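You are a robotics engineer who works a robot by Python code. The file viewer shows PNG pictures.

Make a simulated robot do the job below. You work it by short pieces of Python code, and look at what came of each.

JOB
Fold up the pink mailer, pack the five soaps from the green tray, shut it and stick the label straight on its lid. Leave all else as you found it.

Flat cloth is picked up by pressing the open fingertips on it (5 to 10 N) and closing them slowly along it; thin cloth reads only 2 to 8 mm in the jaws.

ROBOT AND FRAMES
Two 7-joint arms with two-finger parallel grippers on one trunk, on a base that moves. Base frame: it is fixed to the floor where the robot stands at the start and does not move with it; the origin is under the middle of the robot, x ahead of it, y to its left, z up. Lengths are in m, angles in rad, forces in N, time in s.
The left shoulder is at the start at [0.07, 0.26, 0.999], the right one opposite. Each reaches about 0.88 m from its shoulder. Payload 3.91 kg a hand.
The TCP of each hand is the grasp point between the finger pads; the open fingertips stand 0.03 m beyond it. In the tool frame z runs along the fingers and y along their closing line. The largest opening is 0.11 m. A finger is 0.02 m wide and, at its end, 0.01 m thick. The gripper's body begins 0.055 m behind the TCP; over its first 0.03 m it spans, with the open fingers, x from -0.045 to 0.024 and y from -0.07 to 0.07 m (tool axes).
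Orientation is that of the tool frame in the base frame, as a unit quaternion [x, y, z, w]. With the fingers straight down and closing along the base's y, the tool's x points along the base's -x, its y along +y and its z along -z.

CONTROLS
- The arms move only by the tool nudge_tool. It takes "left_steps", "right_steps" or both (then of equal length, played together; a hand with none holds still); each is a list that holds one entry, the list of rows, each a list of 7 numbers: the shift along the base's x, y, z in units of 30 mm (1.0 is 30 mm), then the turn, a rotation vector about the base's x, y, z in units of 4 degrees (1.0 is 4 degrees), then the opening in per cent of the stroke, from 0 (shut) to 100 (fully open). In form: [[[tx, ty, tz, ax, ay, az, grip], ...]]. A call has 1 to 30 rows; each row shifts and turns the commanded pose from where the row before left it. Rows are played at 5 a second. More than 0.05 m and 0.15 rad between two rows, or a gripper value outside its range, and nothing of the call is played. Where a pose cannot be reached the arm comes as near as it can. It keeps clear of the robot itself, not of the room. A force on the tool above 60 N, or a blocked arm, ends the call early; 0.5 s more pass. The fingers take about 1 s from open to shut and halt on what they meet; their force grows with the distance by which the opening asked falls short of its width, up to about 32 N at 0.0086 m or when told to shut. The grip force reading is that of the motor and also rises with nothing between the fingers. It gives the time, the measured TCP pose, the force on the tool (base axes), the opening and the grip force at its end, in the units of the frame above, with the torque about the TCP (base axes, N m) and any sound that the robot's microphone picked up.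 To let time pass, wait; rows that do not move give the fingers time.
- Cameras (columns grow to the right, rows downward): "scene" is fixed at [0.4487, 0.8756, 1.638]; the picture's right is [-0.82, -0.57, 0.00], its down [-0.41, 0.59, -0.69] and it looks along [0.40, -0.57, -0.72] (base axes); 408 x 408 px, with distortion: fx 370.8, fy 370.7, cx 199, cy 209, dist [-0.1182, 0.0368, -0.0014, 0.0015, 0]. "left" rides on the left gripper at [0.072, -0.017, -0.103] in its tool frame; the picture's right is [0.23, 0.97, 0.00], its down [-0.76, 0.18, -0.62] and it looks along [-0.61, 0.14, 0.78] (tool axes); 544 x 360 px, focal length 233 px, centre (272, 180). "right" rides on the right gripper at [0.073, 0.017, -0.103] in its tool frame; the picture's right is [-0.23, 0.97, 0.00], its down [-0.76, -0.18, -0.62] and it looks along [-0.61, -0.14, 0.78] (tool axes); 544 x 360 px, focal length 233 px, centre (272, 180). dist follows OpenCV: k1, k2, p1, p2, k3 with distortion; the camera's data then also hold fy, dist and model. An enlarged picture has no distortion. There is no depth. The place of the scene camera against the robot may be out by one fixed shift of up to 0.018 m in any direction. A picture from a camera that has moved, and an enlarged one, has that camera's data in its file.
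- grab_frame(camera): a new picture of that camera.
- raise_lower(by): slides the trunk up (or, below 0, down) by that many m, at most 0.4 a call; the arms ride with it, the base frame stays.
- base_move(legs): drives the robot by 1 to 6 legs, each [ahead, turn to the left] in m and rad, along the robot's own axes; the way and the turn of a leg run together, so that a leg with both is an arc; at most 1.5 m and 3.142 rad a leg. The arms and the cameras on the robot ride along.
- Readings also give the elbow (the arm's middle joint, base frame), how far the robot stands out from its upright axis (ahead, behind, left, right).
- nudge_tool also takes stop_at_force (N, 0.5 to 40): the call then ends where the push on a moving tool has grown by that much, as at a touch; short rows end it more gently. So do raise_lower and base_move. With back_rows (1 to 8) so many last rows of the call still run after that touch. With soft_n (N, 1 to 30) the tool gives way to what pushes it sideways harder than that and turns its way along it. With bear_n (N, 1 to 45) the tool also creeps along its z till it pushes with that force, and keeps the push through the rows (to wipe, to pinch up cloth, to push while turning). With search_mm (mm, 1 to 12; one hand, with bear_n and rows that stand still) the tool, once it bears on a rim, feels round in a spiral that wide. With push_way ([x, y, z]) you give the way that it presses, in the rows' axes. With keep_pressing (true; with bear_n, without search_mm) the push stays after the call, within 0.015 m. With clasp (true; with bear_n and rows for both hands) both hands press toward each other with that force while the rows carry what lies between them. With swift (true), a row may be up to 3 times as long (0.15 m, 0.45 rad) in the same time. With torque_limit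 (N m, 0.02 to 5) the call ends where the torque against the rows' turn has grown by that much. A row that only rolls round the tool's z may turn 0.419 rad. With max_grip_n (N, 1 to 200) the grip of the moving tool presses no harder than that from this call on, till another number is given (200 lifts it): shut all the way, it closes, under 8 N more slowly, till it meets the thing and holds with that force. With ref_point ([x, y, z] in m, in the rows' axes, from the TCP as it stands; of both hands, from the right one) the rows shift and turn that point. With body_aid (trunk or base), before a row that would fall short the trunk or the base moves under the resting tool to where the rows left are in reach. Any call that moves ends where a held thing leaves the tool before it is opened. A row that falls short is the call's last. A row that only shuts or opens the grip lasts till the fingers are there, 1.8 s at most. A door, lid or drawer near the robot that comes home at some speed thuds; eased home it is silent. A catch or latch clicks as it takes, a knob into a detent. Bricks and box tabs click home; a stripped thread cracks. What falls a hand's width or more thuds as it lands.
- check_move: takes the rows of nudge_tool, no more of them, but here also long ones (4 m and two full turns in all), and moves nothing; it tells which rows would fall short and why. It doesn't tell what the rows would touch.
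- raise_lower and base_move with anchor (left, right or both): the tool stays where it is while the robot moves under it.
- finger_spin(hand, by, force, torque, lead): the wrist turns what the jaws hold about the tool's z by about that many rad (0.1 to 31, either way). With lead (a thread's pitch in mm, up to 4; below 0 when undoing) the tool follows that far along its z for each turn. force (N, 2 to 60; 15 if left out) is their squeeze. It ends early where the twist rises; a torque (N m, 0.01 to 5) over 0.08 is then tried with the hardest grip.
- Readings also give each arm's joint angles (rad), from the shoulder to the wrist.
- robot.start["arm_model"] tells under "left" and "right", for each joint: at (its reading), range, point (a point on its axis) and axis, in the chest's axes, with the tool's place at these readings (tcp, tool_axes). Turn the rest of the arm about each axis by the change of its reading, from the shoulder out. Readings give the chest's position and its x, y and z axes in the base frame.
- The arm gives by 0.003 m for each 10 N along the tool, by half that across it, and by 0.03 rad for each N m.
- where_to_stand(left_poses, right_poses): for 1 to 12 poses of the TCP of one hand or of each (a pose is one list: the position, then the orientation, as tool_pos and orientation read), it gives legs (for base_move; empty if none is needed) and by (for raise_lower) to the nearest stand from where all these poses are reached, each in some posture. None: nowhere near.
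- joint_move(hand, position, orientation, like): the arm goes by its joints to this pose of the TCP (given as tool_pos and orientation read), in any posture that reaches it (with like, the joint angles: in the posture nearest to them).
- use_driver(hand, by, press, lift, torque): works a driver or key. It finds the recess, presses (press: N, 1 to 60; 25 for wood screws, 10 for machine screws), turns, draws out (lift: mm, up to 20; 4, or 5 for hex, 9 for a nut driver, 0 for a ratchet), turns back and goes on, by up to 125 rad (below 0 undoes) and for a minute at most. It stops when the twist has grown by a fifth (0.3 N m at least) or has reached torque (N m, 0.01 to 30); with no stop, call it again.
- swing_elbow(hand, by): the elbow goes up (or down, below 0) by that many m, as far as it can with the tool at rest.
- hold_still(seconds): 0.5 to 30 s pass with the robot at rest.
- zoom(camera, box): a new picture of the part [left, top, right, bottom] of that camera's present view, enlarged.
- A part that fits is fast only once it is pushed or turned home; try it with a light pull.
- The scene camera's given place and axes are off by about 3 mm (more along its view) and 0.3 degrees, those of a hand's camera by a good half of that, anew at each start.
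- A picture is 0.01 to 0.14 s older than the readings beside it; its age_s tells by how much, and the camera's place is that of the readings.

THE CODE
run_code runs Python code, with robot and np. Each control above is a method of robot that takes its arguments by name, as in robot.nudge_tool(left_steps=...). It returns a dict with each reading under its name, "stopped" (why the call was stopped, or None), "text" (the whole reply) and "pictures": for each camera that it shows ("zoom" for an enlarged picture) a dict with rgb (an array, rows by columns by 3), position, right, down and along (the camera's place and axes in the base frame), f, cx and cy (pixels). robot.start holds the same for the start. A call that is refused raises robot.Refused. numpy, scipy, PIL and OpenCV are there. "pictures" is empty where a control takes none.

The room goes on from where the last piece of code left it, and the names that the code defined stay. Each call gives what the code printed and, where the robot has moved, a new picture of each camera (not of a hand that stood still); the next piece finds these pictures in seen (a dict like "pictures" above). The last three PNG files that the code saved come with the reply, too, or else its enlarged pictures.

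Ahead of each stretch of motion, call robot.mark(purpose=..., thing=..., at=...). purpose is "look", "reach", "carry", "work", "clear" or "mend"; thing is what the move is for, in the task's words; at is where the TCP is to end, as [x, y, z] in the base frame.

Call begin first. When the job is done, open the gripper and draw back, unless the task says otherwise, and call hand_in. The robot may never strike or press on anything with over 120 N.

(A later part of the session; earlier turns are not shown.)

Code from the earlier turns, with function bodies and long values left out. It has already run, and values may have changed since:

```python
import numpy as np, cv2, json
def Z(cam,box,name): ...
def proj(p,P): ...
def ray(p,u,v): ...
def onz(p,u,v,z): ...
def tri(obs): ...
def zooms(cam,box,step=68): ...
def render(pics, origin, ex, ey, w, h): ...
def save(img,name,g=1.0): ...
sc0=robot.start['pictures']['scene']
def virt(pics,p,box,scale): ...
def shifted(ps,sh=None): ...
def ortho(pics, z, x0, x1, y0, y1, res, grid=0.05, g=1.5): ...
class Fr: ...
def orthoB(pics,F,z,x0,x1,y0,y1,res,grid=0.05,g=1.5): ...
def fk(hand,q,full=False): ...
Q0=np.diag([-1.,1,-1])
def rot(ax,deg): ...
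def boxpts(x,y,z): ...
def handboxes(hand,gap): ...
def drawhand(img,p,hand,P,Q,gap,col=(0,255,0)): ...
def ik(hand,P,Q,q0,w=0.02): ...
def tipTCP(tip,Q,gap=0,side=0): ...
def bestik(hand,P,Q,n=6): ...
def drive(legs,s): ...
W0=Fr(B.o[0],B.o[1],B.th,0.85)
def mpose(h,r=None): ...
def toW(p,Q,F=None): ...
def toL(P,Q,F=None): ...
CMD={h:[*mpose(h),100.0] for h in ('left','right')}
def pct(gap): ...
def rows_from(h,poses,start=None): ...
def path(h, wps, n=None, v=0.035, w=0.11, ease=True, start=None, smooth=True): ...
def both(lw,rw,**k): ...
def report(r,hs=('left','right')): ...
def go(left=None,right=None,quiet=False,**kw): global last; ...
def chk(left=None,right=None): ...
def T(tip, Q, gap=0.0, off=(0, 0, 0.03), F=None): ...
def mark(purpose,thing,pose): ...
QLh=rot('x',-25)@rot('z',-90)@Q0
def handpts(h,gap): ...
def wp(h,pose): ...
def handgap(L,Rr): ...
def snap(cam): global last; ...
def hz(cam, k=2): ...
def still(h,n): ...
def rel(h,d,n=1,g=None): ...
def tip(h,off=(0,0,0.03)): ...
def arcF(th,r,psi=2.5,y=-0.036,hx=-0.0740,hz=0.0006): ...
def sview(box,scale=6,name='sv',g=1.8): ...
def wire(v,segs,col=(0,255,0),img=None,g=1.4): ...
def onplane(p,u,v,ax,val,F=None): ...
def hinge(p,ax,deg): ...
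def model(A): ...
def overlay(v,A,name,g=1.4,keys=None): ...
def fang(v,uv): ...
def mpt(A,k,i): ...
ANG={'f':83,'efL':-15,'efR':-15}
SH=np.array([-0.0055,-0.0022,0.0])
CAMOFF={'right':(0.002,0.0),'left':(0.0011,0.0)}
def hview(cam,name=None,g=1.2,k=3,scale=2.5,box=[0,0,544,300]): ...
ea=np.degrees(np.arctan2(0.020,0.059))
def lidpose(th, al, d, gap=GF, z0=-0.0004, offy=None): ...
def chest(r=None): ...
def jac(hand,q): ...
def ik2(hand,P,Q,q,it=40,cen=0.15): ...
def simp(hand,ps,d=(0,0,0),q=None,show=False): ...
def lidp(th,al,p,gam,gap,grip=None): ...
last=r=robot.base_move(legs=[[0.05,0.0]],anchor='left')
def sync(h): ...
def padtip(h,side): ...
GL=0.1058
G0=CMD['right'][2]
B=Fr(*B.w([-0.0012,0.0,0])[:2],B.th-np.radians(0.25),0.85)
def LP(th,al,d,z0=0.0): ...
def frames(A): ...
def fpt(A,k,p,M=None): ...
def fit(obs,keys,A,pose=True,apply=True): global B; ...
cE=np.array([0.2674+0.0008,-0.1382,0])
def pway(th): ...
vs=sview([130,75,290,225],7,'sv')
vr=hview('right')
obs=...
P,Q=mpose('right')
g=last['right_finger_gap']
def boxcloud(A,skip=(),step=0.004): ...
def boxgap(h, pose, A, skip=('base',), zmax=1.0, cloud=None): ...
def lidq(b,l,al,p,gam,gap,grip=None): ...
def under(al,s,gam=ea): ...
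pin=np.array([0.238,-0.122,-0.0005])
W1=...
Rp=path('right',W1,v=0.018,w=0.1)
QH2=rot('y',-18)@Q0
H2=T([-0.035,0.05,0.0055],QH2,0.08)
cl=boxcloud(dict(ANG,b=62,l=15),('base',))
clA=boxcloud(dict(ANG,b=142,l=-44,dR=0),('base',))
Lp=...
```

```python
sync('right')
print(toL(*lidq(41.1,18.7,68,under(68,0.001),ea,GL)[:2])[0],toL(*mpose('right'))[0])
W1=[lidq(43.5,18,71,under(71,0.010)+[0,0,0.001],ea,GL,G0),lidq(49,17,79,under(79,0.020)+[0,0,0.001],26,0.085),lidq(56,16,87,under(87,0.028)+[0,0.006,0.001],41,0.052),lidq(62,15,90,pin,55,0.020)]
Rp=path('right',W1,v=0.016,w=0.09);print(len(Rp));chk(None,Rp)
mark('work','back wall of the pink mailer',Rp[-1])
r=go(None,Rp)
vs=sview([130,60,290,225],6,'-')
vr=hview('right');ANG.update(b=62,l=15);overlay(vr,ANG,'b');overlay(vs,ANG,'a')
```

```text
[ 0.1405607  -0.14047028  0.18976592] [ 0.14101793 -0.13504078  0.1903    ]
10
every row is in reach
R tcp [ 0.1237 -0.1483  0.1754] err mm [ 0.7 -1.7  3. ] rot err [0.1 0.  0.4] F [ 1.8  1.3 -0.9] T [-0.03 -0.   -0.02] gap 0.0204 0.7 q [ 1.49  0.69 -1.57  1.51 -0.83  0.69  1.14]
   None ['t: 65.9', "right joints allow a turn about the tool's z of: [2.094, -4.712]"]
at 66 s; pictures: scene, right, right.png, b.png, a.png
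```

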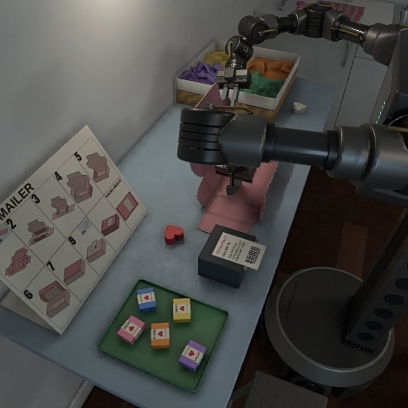

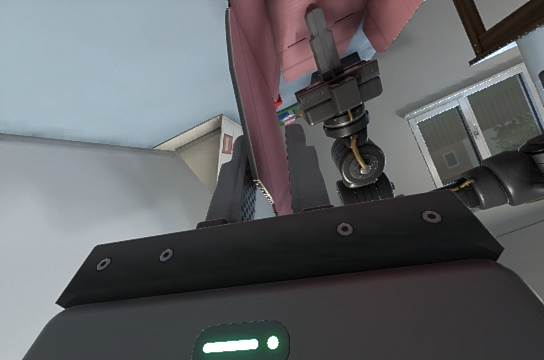

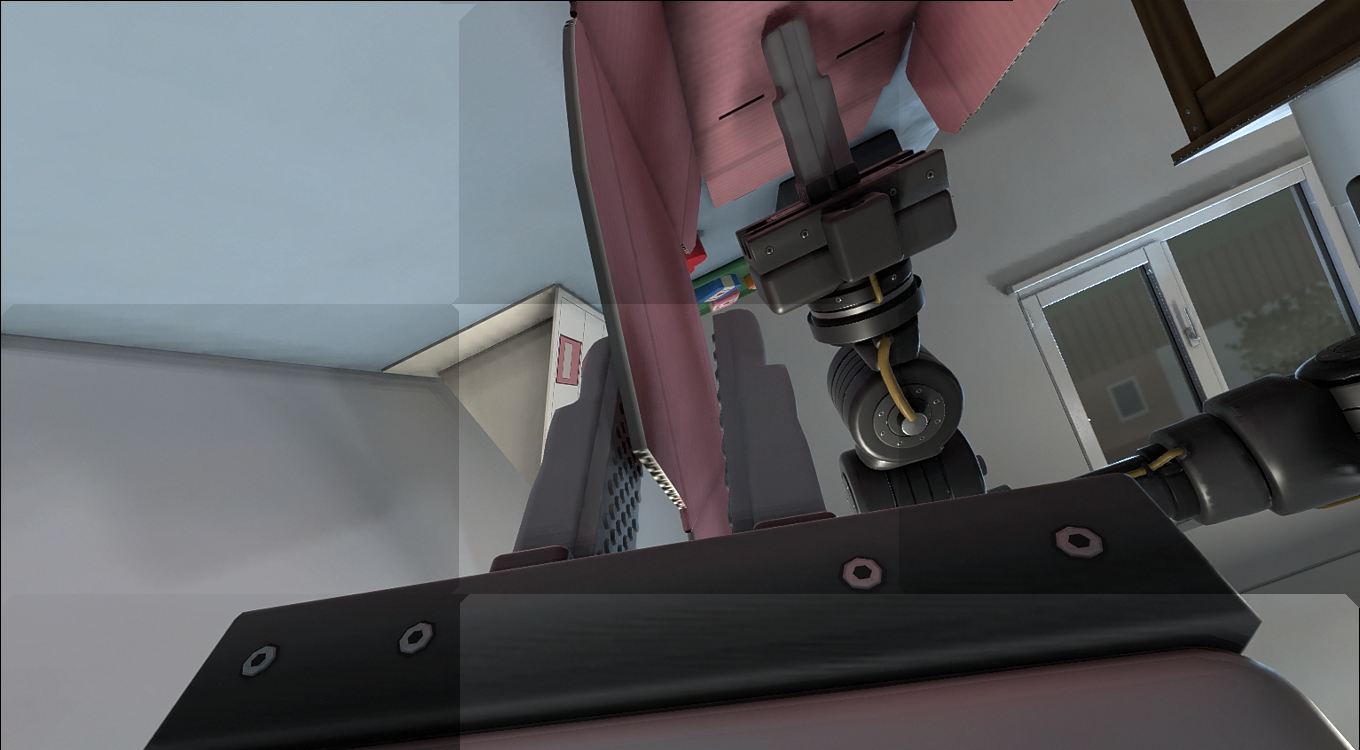

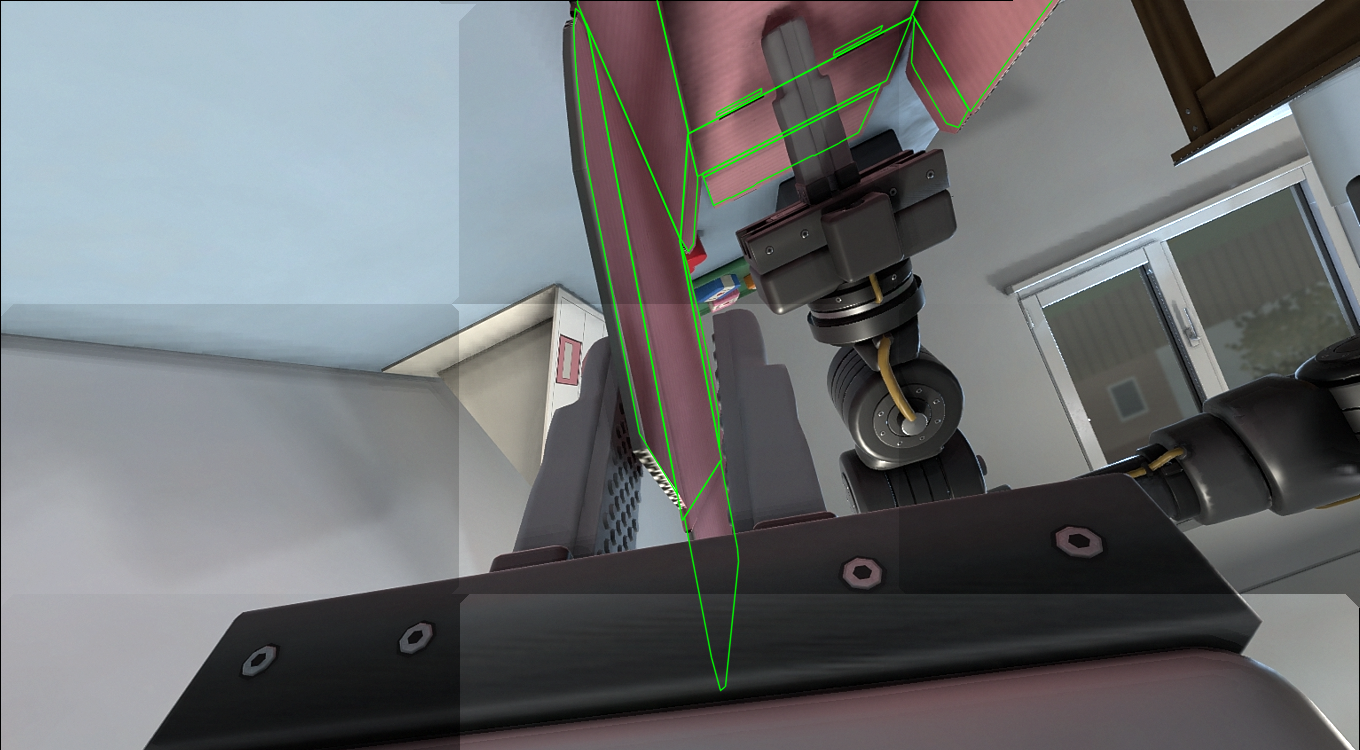

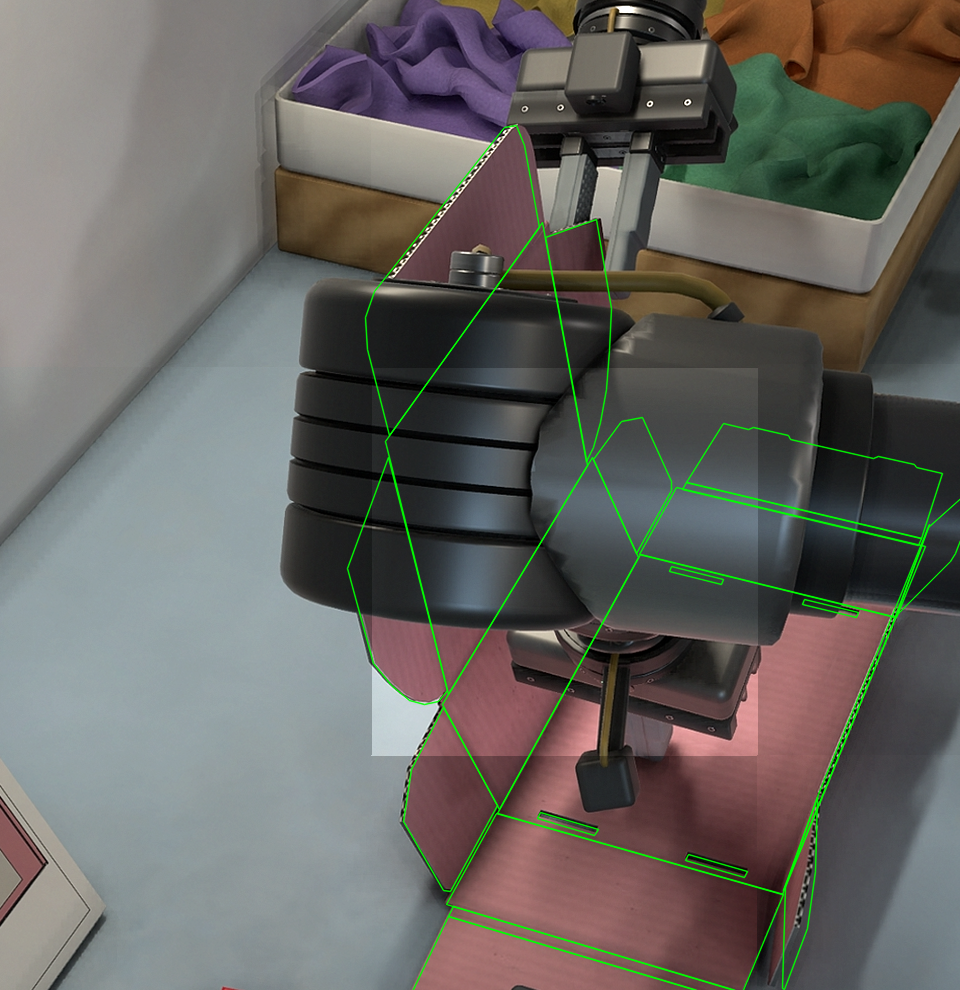

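```python
P,Q,g=CMD['right']
ps=[(P-Q[:,1]*0.004,Q,pct(0.011)),(P-Q[:,1]*0.0085,Q,0.0),(P-Q[:,1]*0.0085,Q,0.0),(P-Q[:,1]*0.0085,Q,0.0)]
mark('work','back wall of the pink mailer',ps[-1])
r=go(None,ps)
sync('right')
def H4(P,Q):
    M=np.eye(4);M[:3,:3]=Q;M[:3,3]=P;return M
REL=np.linalg.inv(frames({'b':62,'l':15})['l'])@H4(*toL(*mpose('right')))
def held(b,l,dz=0.0,dx=0.0,g=0.0):
    M=frames({'b':b,'l':l})['l']@REL
    return (*toW(M[:3,3]+[dx,0,dz],M[:3,:3]),g)
ps=[held(b,l) for b,l in ((65,13),(70,10),(75,7),(79,4),(81,3))]
print(boxgap('left',CMD['left'],dict(ANG,b=81,l=5)))
r=go(None,ps);report(last,['left'])
```

```text
R tcp [ 0.132  -0.148   0.1728] err mm [ 0.7 -1.4  2.3] rot err [0.2 0.1 0.2] F [ 1.6 -0.7  1.3] T [ 0.01 -0.05 -0.07] gap 0.002 32.1 q [ 1.49  0.67 -1.58  1.46 -0.83  0.71  1.13]
   None ['t: 66.7', "right joints allow a turn about the tool's z of: [2.094, -4.712]"]
(11, 'w')
R tcp [ 0.0977 -0.1472  0.1815] err mm [ 0.9  0.8 -0.7] rot err [-0.  -0.5 -0.1] F [ 4.2 -2.8  1.9] T [ 0.08 -0.45 -0.21] gap 0.0021 31.9 q [ 1.48  0.78 -1.56  1.72 -0.74  0.53  1.16]
   None ['t: 68.1', "right joints allow a turn about the tool's z of: [1.92, -4.538]"]
L tcp [0.0191 0.0531 0.035 ] err mm [-2.4  1.3  1.5] rot err [ 0.3  0.2 -0.2] F [-2.2  3.9 14.7] T [0.08 0.07 0.  ] gap 0.0002 25.5 q [ 1.67  0.37 -2.16  1.95 -0.58 -0.08  1.49]
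   None ['t: 68.1', "right joints allow a turn about the tool's z of: [1.92, -4.538]"]
at 68 s; pictures: scene, right
```

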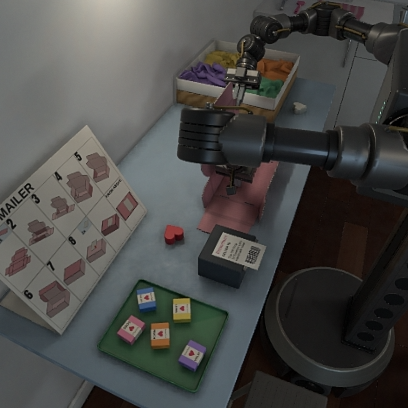

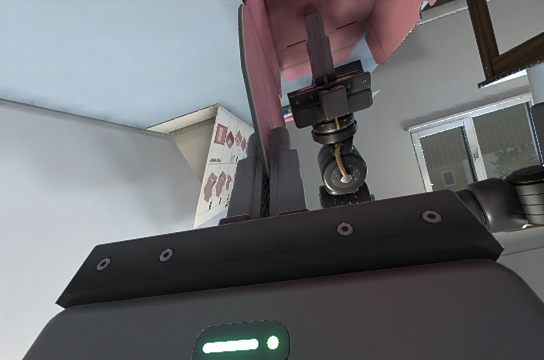

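```python
sync('left')
QLe=rot('x',-20)@rot('z',-90)@Q0
Lw=[T([0.010,0.05,0.045],QLh),T([-0.03,0.10,0.088],rot('x',-22)@rot('z',-90)@Q0),T([-0.108,0.16,0.088],QLe)]
Lp=path('left',Lw);Lp=still('left',2)+Lp
cl=boxcloud(dict(ANG,b=81,l=5),('base',))
print([boxgap('left',p,ANG,cloud=cl) for p in Lp],simp('left',Lp)[:2])
Rp=[held(81,3,-0.002),held(81,3,-0.0035)]+[held(81,3,-0.0035)]*(len(Lp)-2)
mark('reach','front left ear of the pink mailer',Lp[-1])
r=go(None,Rp[:2])
r=go(Lp[2:],None);report(last,['right'])
vs=sview([130,60,310,235],5.5,'-');ANG.update(b=81,l=3,dR=0);overlay(vs,ANG,'a')
vl=hview('left','-');overlay(vl,ANG,'b')
```

```text
[(12, 'w'), (12, 'w'), (20, 8), (32, 8), (49, 8), (47, 4), (30, 4), (22, 4), (24, 0), (26, 0)] (np.float64(0.0111), np.float64(0.0))
R tcp [ 0.0988 -0.1479  0.1825] err mm [2.  0.1 3.8] rot err [-0.  -0.6  0. ] F [ 4.9 -2.   9.3] T [ 0.03 -0.39 -0.18] gap 0.0021 32.2 q [ 1.48  0.78 -1.56  1.71 -0.74  0.54  1.15]
   None ['t: 68.9', "right joints allow a turn about the tool's z of: [1.92, -4.538]"]
L tcp [-0.0969  0.163   0.1085] err mm [11.1 -7.2 -7.7] rot err [-0.3  0.4 -0.2] F [ 0.3 -0.6 -0.8] T [-0.01  0.01 -0.01] gap 0.0002 25.0 q [ 2.09  0.48 -2.56  2.51 -0.39 -0.26  1.63]
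   None ['t: 71.5', 'left hand out of reach, approached as far as the arm can: row 8 (row 8: joint 3, 4 at its end (1 is at the shoulder); short by 0.014 m and 0.0 rad)', "left joints allow a turn about the tool's z of: [4.538, -1.222]"]
R tcp [ 0.0982 -0.1472  0.1771] err mm [ 1.4  0.8 -1.6] rot err [0.1 0.7 0.2] F [0.3 0.9 1.6] T [ 0.38  0.17 -0.05] gap 0.0018 31.7 q [ 1.48  0.77 -1.56  1.7  -0.75  0.55  1.16]
   None ['t: 71.5', 'left hand out of reach, approached as far as the arm can: row 8 (row 8: joint 3, 4 at its end (1 is at the shoulder); short by 0.014 m and 0.0 rad)', "left joints allow a turn about the tool's z of: [4.538, -1.222]"]
at 72 s; pictures: scene, right, left, -.png, a.png, b.png
```

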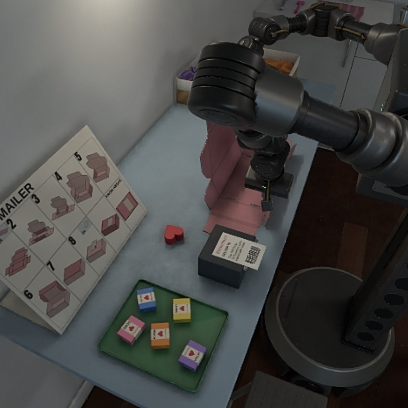

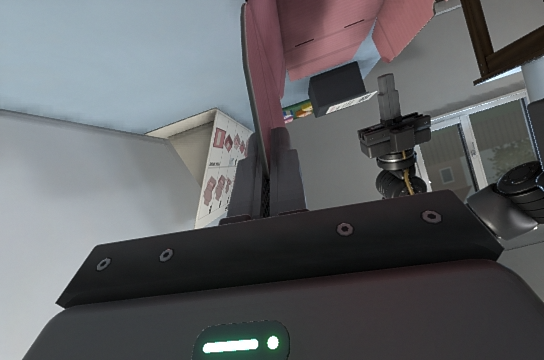

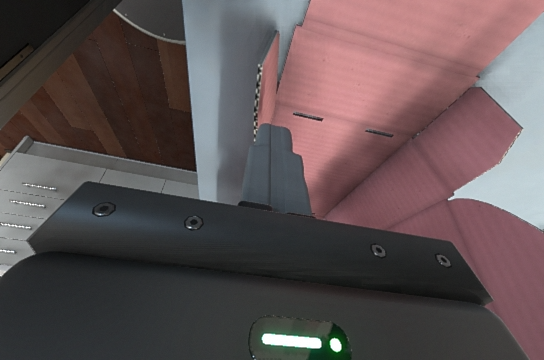

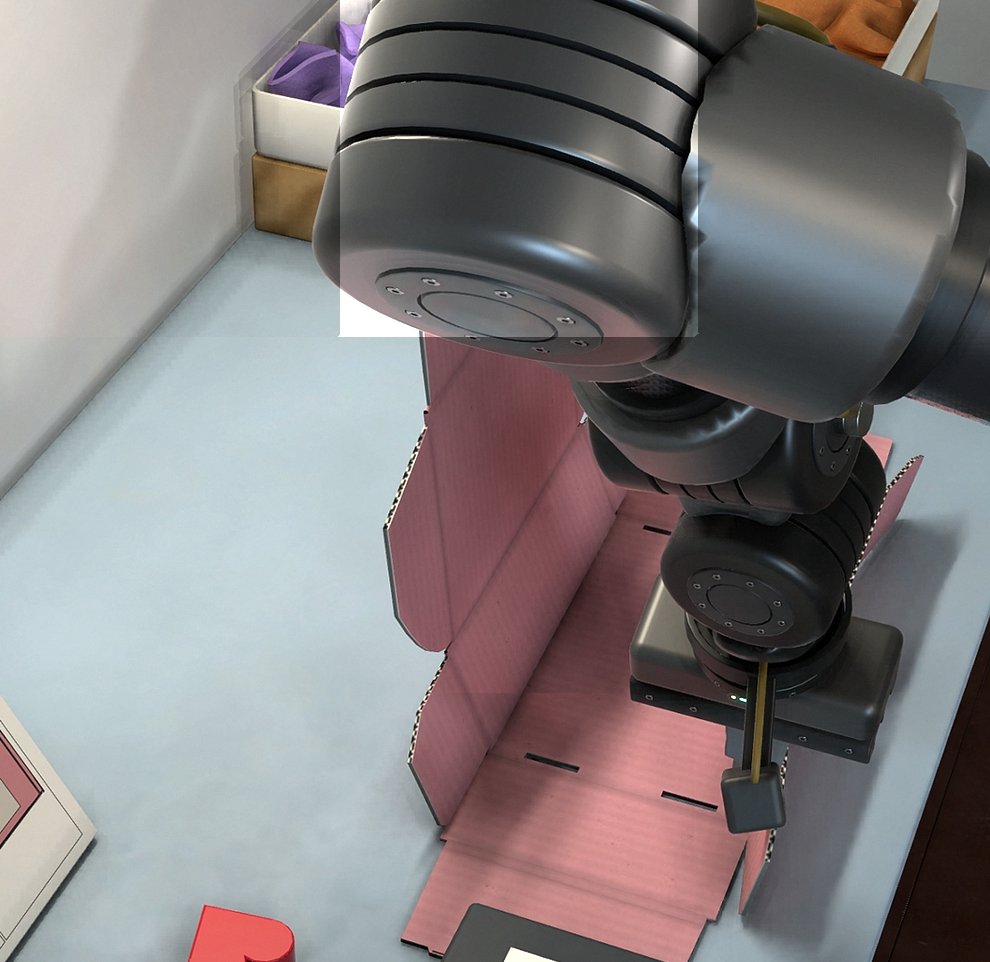

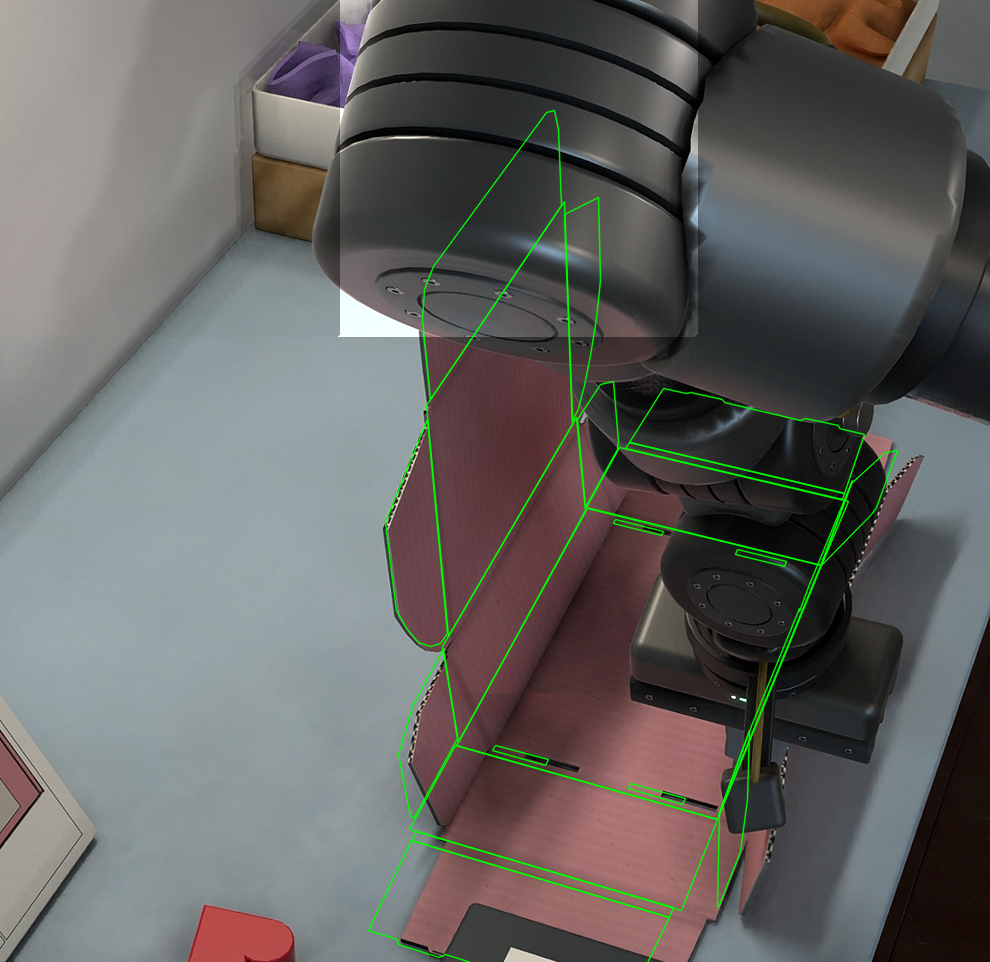

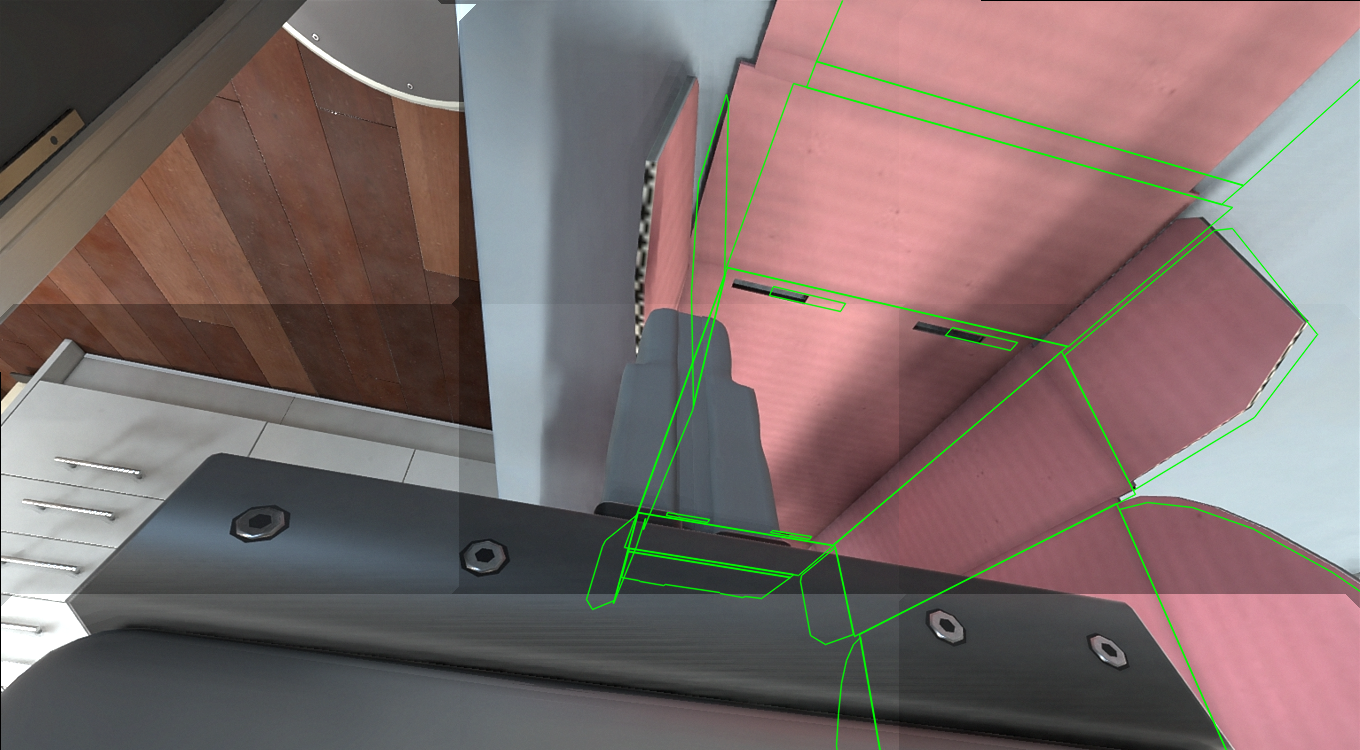

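```python
vl=hview('left','-')
Bold=Fr(*B.o[:2],B.th,0.85)
obs=[(vs,(552,762),'base',(0.039,0.1087)),(vs,(689,801),'base',(-0.039,0.1087)),(vs,(441,838),'base',(0.075,0.184)),(vs,(401,940),'base',(0.068,0.2575)),
(vs,(387,529),'dL',(0.2595,0.163)),(vs,(426,411),'l',(0.287,0.104)),(vs,(412,762),'ebL',(0.1255,0.181)),
(vl,(770,292),'base',(-0.039,0.1087)),(vl,(949,333),'base',(0.039,0.1087)),(vl,(741,63),'base',(-0.075,0.184)),(vl,(1305,322),'ebL',(0.1255,0.181)),(vl,(1133,485),'b',(0.1425,0.112)),(vl,(655,162),'efL',(-0.1255,0.181))]
fit(obs,['b','l','efL'],ANG)
print(W0.l(B.o),np.degrees(B.th-W0.th),B.l(last['chest position']),B.l(last['left_elbow']))
def side(s,y,z,psi,gap,x=0.0,finger=1):
    # finger=1: outer pad's tip at (y,z); -1: inner pad's tip
    Q=rot('x',-s*psi)@Q0
    return T([x,s*y,z],Q,gap,(0,s*finger*gap/2,0.03))
def earp(s,x,y,tl,z=0.02): return T([x,s*y,z],rot('x',-s*tl)@rot('z',-s*90)@Q0)
def testseq(s):
    return [earp(s,-0.108,0.16,20,0.08),earp(s,-0.108,0.16,20),earp(s,-0.03,0.09,20),earp(s,0.10,0.165,35),earp(s,0.03,0.09,25),
      T([0,s*0.22,0.05],rot('z',-s*45)@Q0),side(s,0.26,0,3,0.1),side(s,0.22,0.10,25,0.1),side(s,0.12,0.12,15,0.02),side(s,0.07,0.075,5,0.0),side(s,0.12,0.05,25,0.05),side(s,0.117,0.02,0,0.01),
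      T([0,s*0.06,0.08],rot('z',-s*45)@Q0),T([0,s*0.03,0.005],rot('x',-s*25)@rot('z',-s*90)@Q0,0.06)]
REL=np.linalg.inv(frames(ANG)['l'])@H4(*toL(*mpose('right')))
ov=[held(b,l) for b,l in ((90,14),(112,12),(128,-12),(142,-42),(110,-32),(82,-22))]
for dx in (0,-0.04,-0.07,-0.10):
    for dz in (0,0.07,0.13,0.19):
        print(dx,dz,simp('left',testseq(1),(dx,0,dz))[:2],simp('right',testseq(-1),(dx,0,dz))[:2],simp('right',ov,(dx,0,dz))[:2])
```

```text
pose [-16.99   0.95   0.06] {'b': np.float64(66.8), 'l': np.float64(16.6), 'efL': np.float64(-11.0)} res mm [-1.6  0.4 -1.4  0.2 -1.5 -0.3 -1.2 -0.3 -0.4  0.8 -0.   1.7 -1.7  0.2
 -0.9 -0.7 -1.2 -0.9 -1.4  0.9 -1.9 -0.9 -1.7 -1.1 -0.1  0.5]
[-0.01562467  0.00162382  0.        ] 1.0243065034601677 [-0.41788978 -0.00184388  0.3795    ] [-0.02634171  0.40670001  0.5296    ]
0 0 (np.float64(0.058), np.float64(0.0)) (np.float64(0.0516), np.float64(0.0)) (np.float64(0.0), np.float64(0.104))
0 0.07 (np.float64(0.0397), np.float64(0.0)) (np.float64(0.0337), np.float64(0.0)) (np.float64(0.0), np.float64(0.224))
0 0.13 (np.float64(0.0187), np.float64(0.0)) (np.float64(0.0131), np.float64(0.0)) (np.float64(0.0), np.float64(0.356))
0 0.19 (np.float64(0.0), np.float64(0.004)) (np.float64(0.0), np.float64(0.042)) (np.float64(0.0), np.float64(0.511))
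-0.04 0 (np.float64(0.0341), np.float64(0.0)) (np.float64(0.0271), np.float64(0.0)) (np.float64(0.0), np.float64(0.229))
-0.04 0.07 (np.float64(0.0175), np.float64(0.0)) (np.float64(0.0108), np.float64(0.0)) (np.float64(0.0), np.float64(0.34))
-0.04 0.13 (np.float64(0.0), np.float64(0.0)) (np.float64(0.0), np.float64(0.009)) (np.float64(0.0), np.float64(0.465))
-0.04 0.19 (np.float64(0.0), np.float64(0.14)) (np.float64(0.0), np.float64(0.18)) (np.float64(0.0), np.float64(0.436))
-0.07 0 (np.float64(0.0159), np.float64(0.0)) (np.float64(0.0085), np.float64(0.0)) (np.float64(0.0), np.float64(0.328))
-0.07 0.07 (np.float64(0.0002), np.float64(0.0)) (np.float64(0.0), np.float64(0.0)) (np.float64(0.0), np.float64(0.433))
-0.07 0.13 (np.float64(0.0), np.float64(0.074)) (np.float64(0.0), np.float64(0.117)) (np.float64(0.0), np.float64(0.433))
-0.07 0.19 (np.float64(0.0), np.float64(0.196)) (np.float64(0.0), np.float64(0.198)) (np.float64(0.0074), np.float64(0.315))
-0.1 0 (np.float64(0.0), np.float64(0.0)) (np.float64(0.0), np.float64(0.015)) (np.float64(0.0), np.float64(0.431))
-0.1 0.07 (np.float64(0.0), np.float64(0.061)) (np.float64(0.0), np.float64(0.105)) (np.float64(0.0), np.float64(0.382))
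-0.1 0.13 (np.float64(0.0), np.float64(0.18)) (np.float64(0.0), np.float64(0.186)) (np.float64(0.0108), np.float64(0.309))
-0.1 0.19 (np.float64(0.0), np.float64(0.208)) (np.float64(0.0), np.float64(0.21)) (np.float64(0.034), np.float64(0.0))
at 72 s; pictures: 512_zoom.png, 513_zoom.png, 514_zoom.png
```

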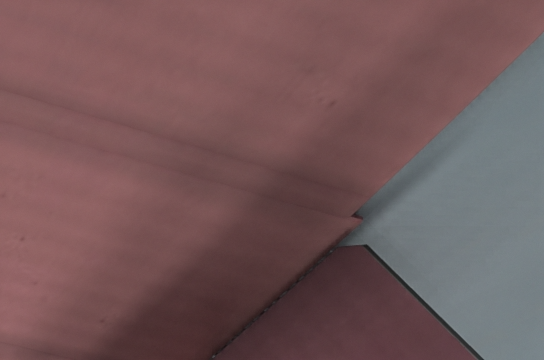

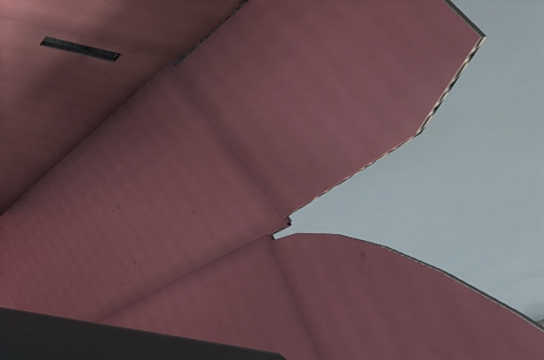

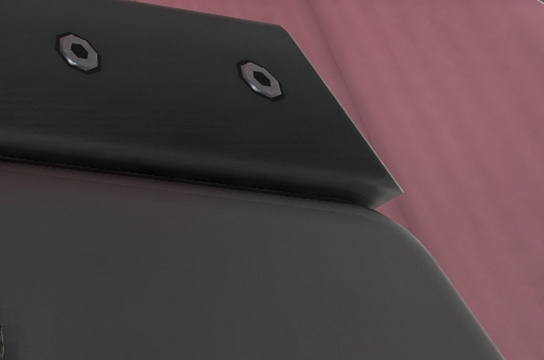

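```python
def sview(box,scale=6,name='sv',g=1.8):
    l,t,r_,b=box
    zs=zooms('scene',[max(l-4,0),max(t-4,0),r_+4,b+4])
    v=virt(shifted(zs),dict(sc0,position=sc0['position']+SH),box,scale)
    if name and name!='-': save(v['rgb'],name,g)
    return v
mark('work','back wall of the pink mailer',held(112,12))
last=r=robot.raise_lower(by=0.18,anchor='both');report(r);print(B.l(last['left_elbow']),B.l(last['right_elbow']))
sync('left');sync('right')
ps=path('right',[held(b,l) for b,l in ((80,15),(92,14),(103,13),(114,12))],v=0.02,w=0.1)
print(len(ps),simp('right',ps)[:2],boxgap('left',CMD['left'],dict(ANG,b=114,l=14)))
t=chk(None,ps)
if t.startswith('every'):
    r=go(None,ps)
    vs=sview([150,60,320,235],5.5,'-');ANG.update(b=114,l=12);overlay(vs,ANG,'a')
    vl=hview('left','-');overlay(vl,ANG,'b')
```

```text
L tcp [-0.0786  0.1613  0.1072] err mm [12.2 -8.1 -9. ] rot err [-0.2  0.5 -0.3] F [ 0.5 -1.   0.4] T [-0.02  0.01  0.  ] gap 0.0002 25.4 q [ 1.54  0.48 -2.56  2.17 -0.28 -0.45  1.28]
R tcp [ 0.1147 -0.1479  0.1762] err mm [ 1.1  1.2 -2.5] rot err [0.1 0.7 0.2] F [1.1 0.2 3.2] T [ 0.03  0.18 -0.03] gap 0.0023 32.2 q [ 1.2   0.66 -1.7   1.42 -0.58  0.55  0.87]
   None ['t: 75.0']
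[0.00251311 0.41147593 0.5237    ] [-0.06363438 -0.47649339  0.4397    ]
9 (np.float64(0.0), np.float64(0.476)) (10, 8)
every row is in reach
R tcp [-0.0213 -0.1486  0.1593] err mm [-1.  -0.3  3.5] rot err [ 0.1 -0.7 -0.5] F [-1.2 -0.   4.5] T [ 0.03 -0.02 -0.07] gap 0.002 32.2 q [ 0.83  0.96 -1.73  2.05  0.02 -0.1   0.09]
   None ['t: 77.2', "right joints allow a turn about the tool's z of: [2.967, -3.142]"]
at 77 s; pictures: scene, right, a.png, b.png
```

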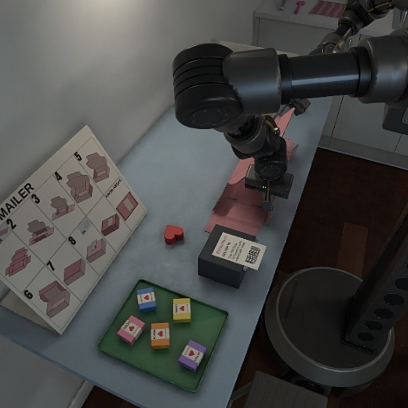

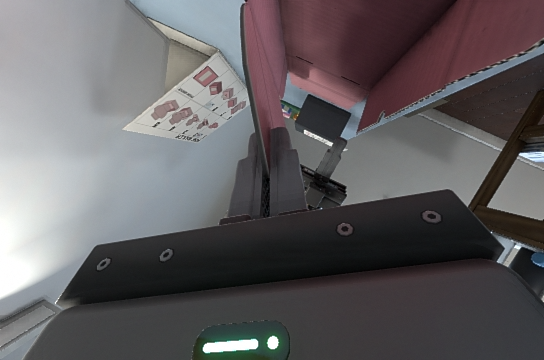

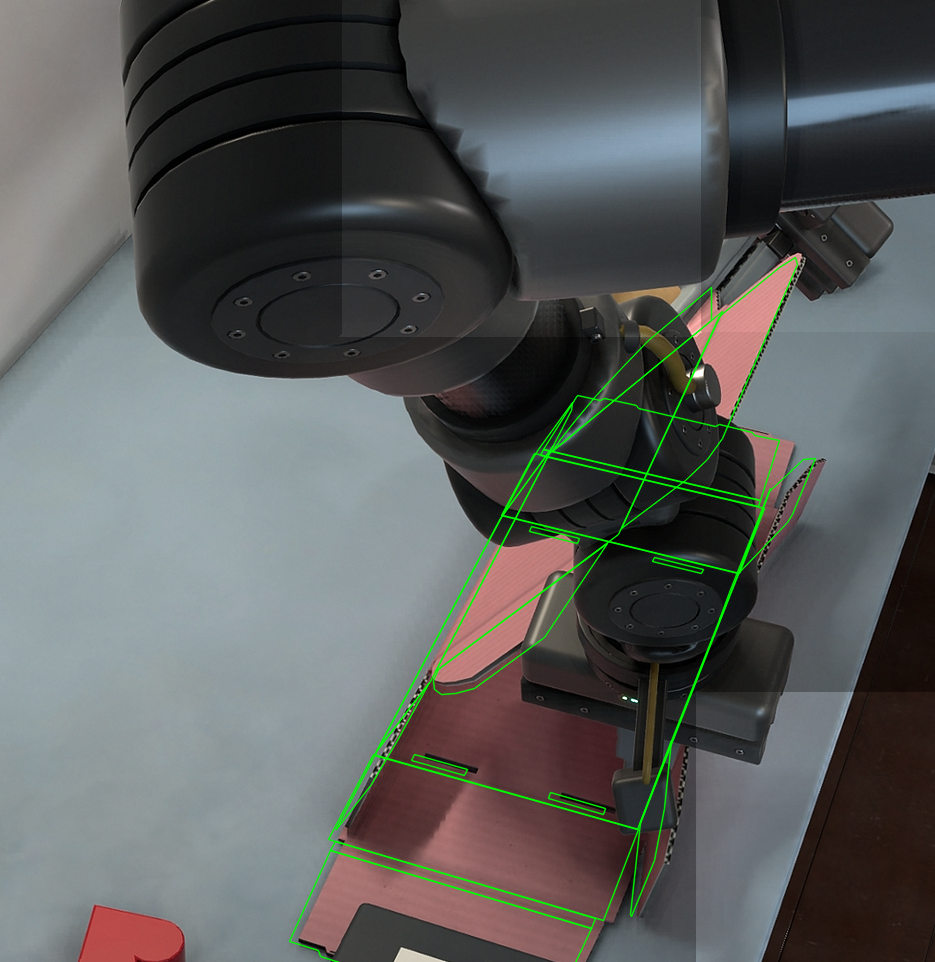

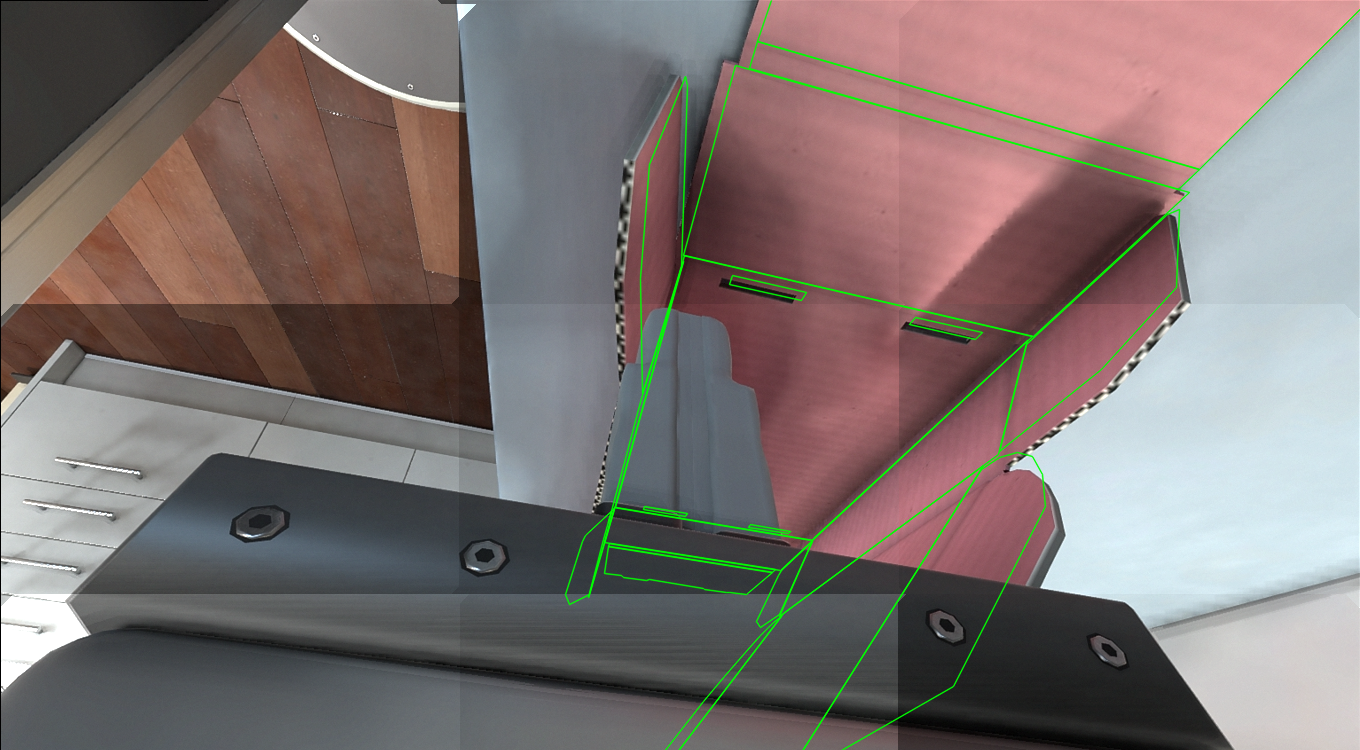

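```python
CAMOFF['left']=(0.0,0.0)
vl=hview('left','-');vr=hview('right')
obs=[(vs,(451,762),'base',(0.039,0.1087)),(vs,(588,803),'base',(-0.039,0.1087)),(vs,(300,940),'base',(0.068,0.2575)),(vs,(794,441),'base',(-0.068,-0.2575)),
(vl,(758,291),'base',(-0.039,0.1087)),(vl,(936,333),'base',(0.039,0.1087)),(vl,(724,61),'base',(-0.075,0.184)),(vl,(1184,303),'ebL',(0.1255,0.181)),(vl,(1057,535),'dL',(0.206,0.163)),(vl,(631,160),'efL',(-0.1255,0.181)),(vl,(1012,462),'b',(0.1425,0.112))]
fit(obs,['b','l','f'],ANG)
overlay(vl,ANG,'b');overlay(vs,ANG,'a')
print(np.round(np.linalg.inv(frames(ANG)['l'])@H4(*toL(*mpose('right')))-REL,3))
```

```text
pose [-6.66 -1.66 -0.55] {'b': np.float64(104.3), 'l': np.float64(21.6), 'f': np.float64(81.0)} res mm [-0.6  0.6 -0.4 -0.2 -1.  -0.7 -0.4  0.1 -0.9 -0.7 -1.1 -0.9 -0.7  1.3
 -0.5 -0.6  2.  -2.5  0.  -0.1 -1.2  1.9]
[[-0.001 -0.013  0.001  0.002]
 [ 0.001  0.     0.001  0.001]
 [-0.01  -0.    -0.008  0.003]
 [ 0.     0.     0.     0.   ]]
at 77 s; pictures: right.png, b.png, a.png
```

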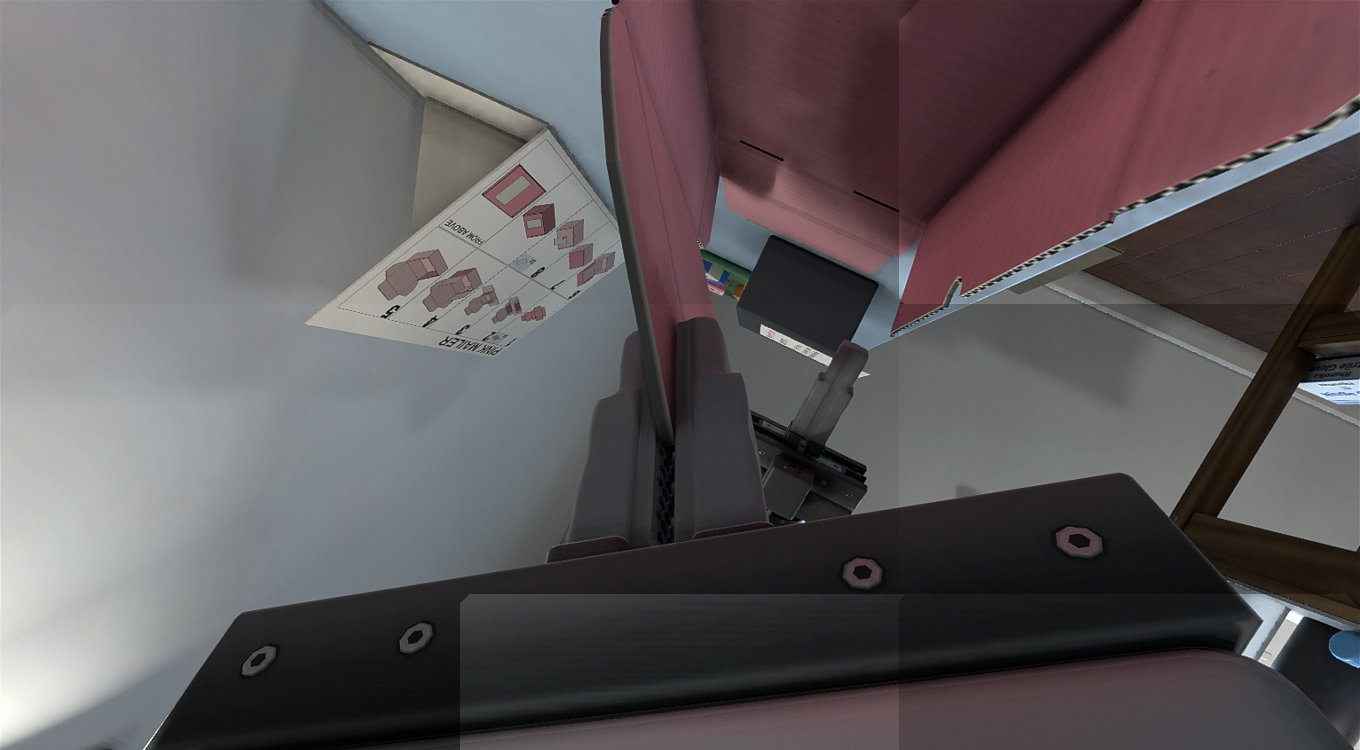

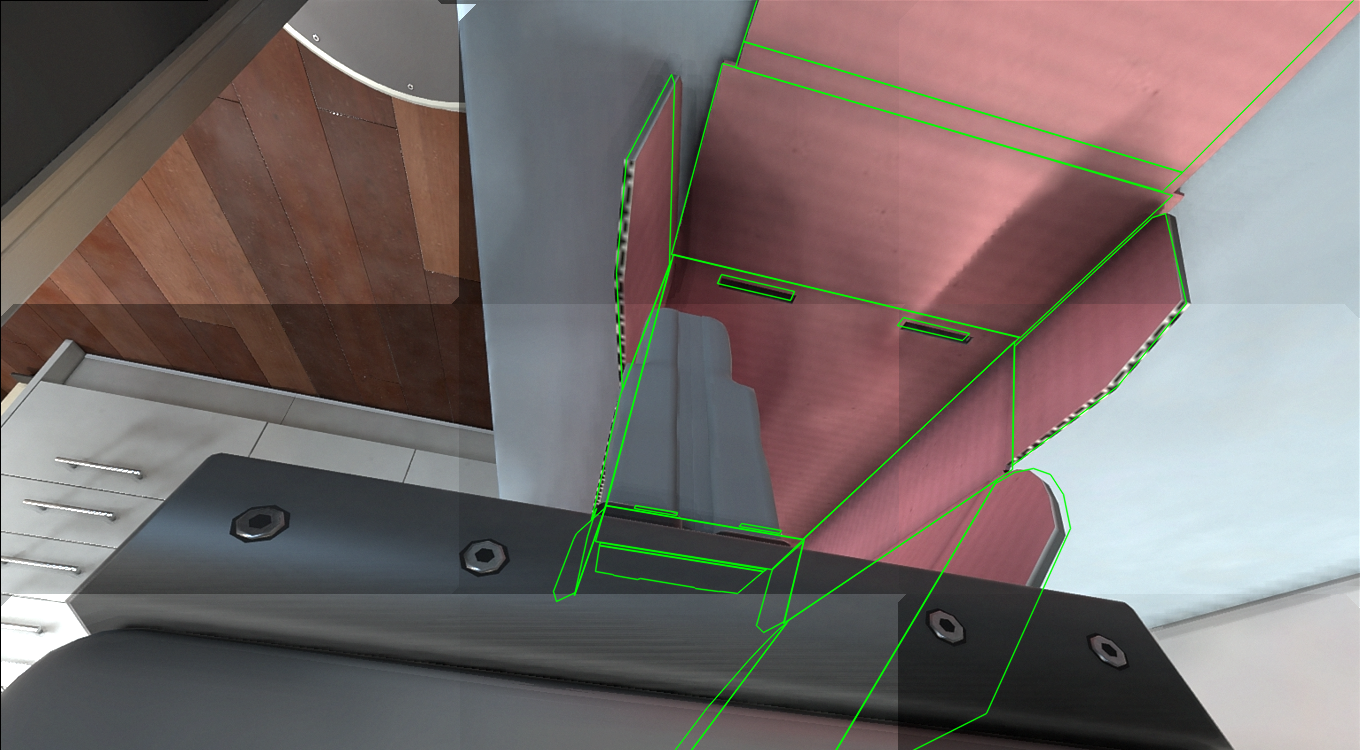

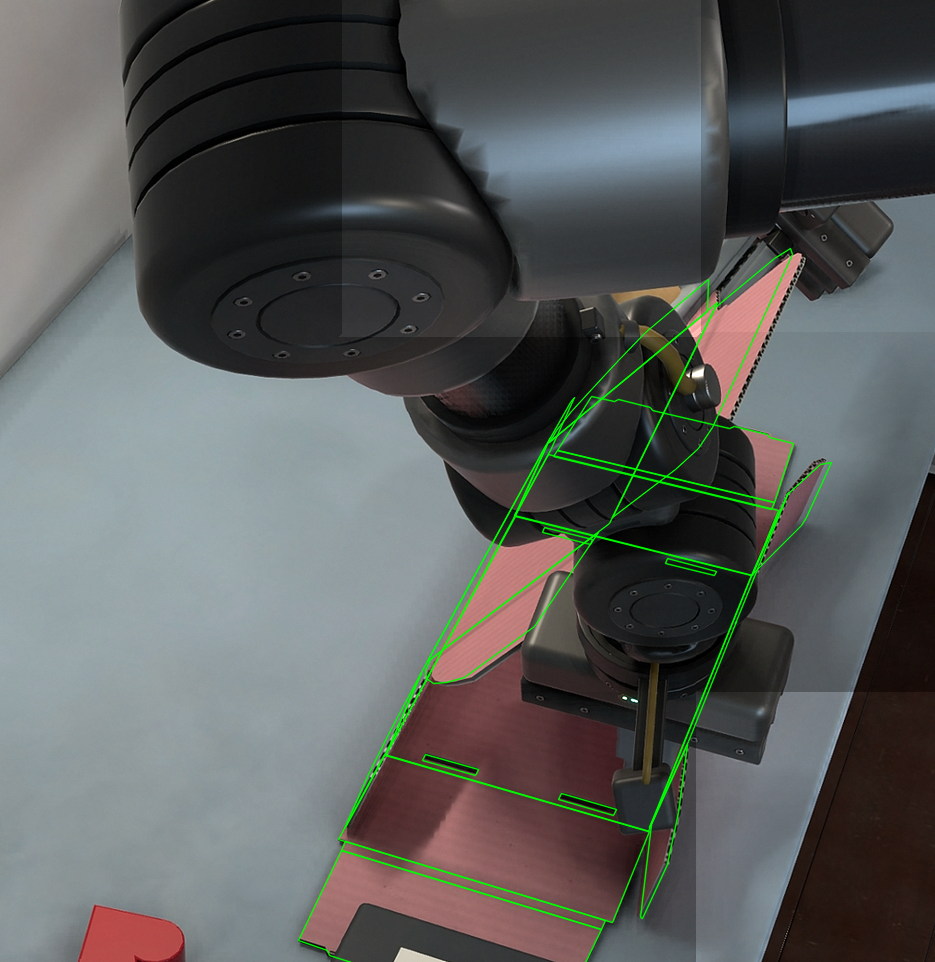

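```python
sync('right');REL=np.linalg.inv(frames(ANG)['l'])@H4(*toL(*mpose('right')))
for b,l in ((104,22),(112,17),(120,7),(128,-10),(135,-28)): print(boxgap('left',CMD['left'],dict(ANG,b=b,l=l)))
ps=path('right',[held(b,l,dz) for b,l,dz in ((111,16,-0.002),(119,6,-0.0035),(127,-10,-0.0035),(134,-27,-0.003))],v=0.012,w=0.07)
t=chk(None,ps);print(len(ps))
mark('work','back wall of the pink mailer',ps[-1])
if t.startswith('every'):
    r=go(None,ps)
    vs=sview([150,60,320,235],5.5,'-');ANG.update(b=134,l=-27);overlay(vs,ANG,'a')
    vl=hview('left');overlay(vl,ANG,'b')
```

```text
(12, 8)
(10, 8)
(12, 8)
(8, 8)
(15, 8)
every row is in reach
8
R tcp [-0.0104 -0.1481  0.1613] err mm [-0.7 -1.   4. ] rot err [ 0.2 -1.4  0.2] F [-2.5 -2.5 12.6] T [-0.02 -0.55 -0.13] gap 0.0023 32.1 q [ 0.96  0.94 -1.74  2.   -0.19 -0.01  0.46]
   None ['t: 79.1', "right joints allow a turn about the tool's z of: [2.618, -3.491]"]
at 79 s; pictures: scene, right, a.png, left.png, b.png
```

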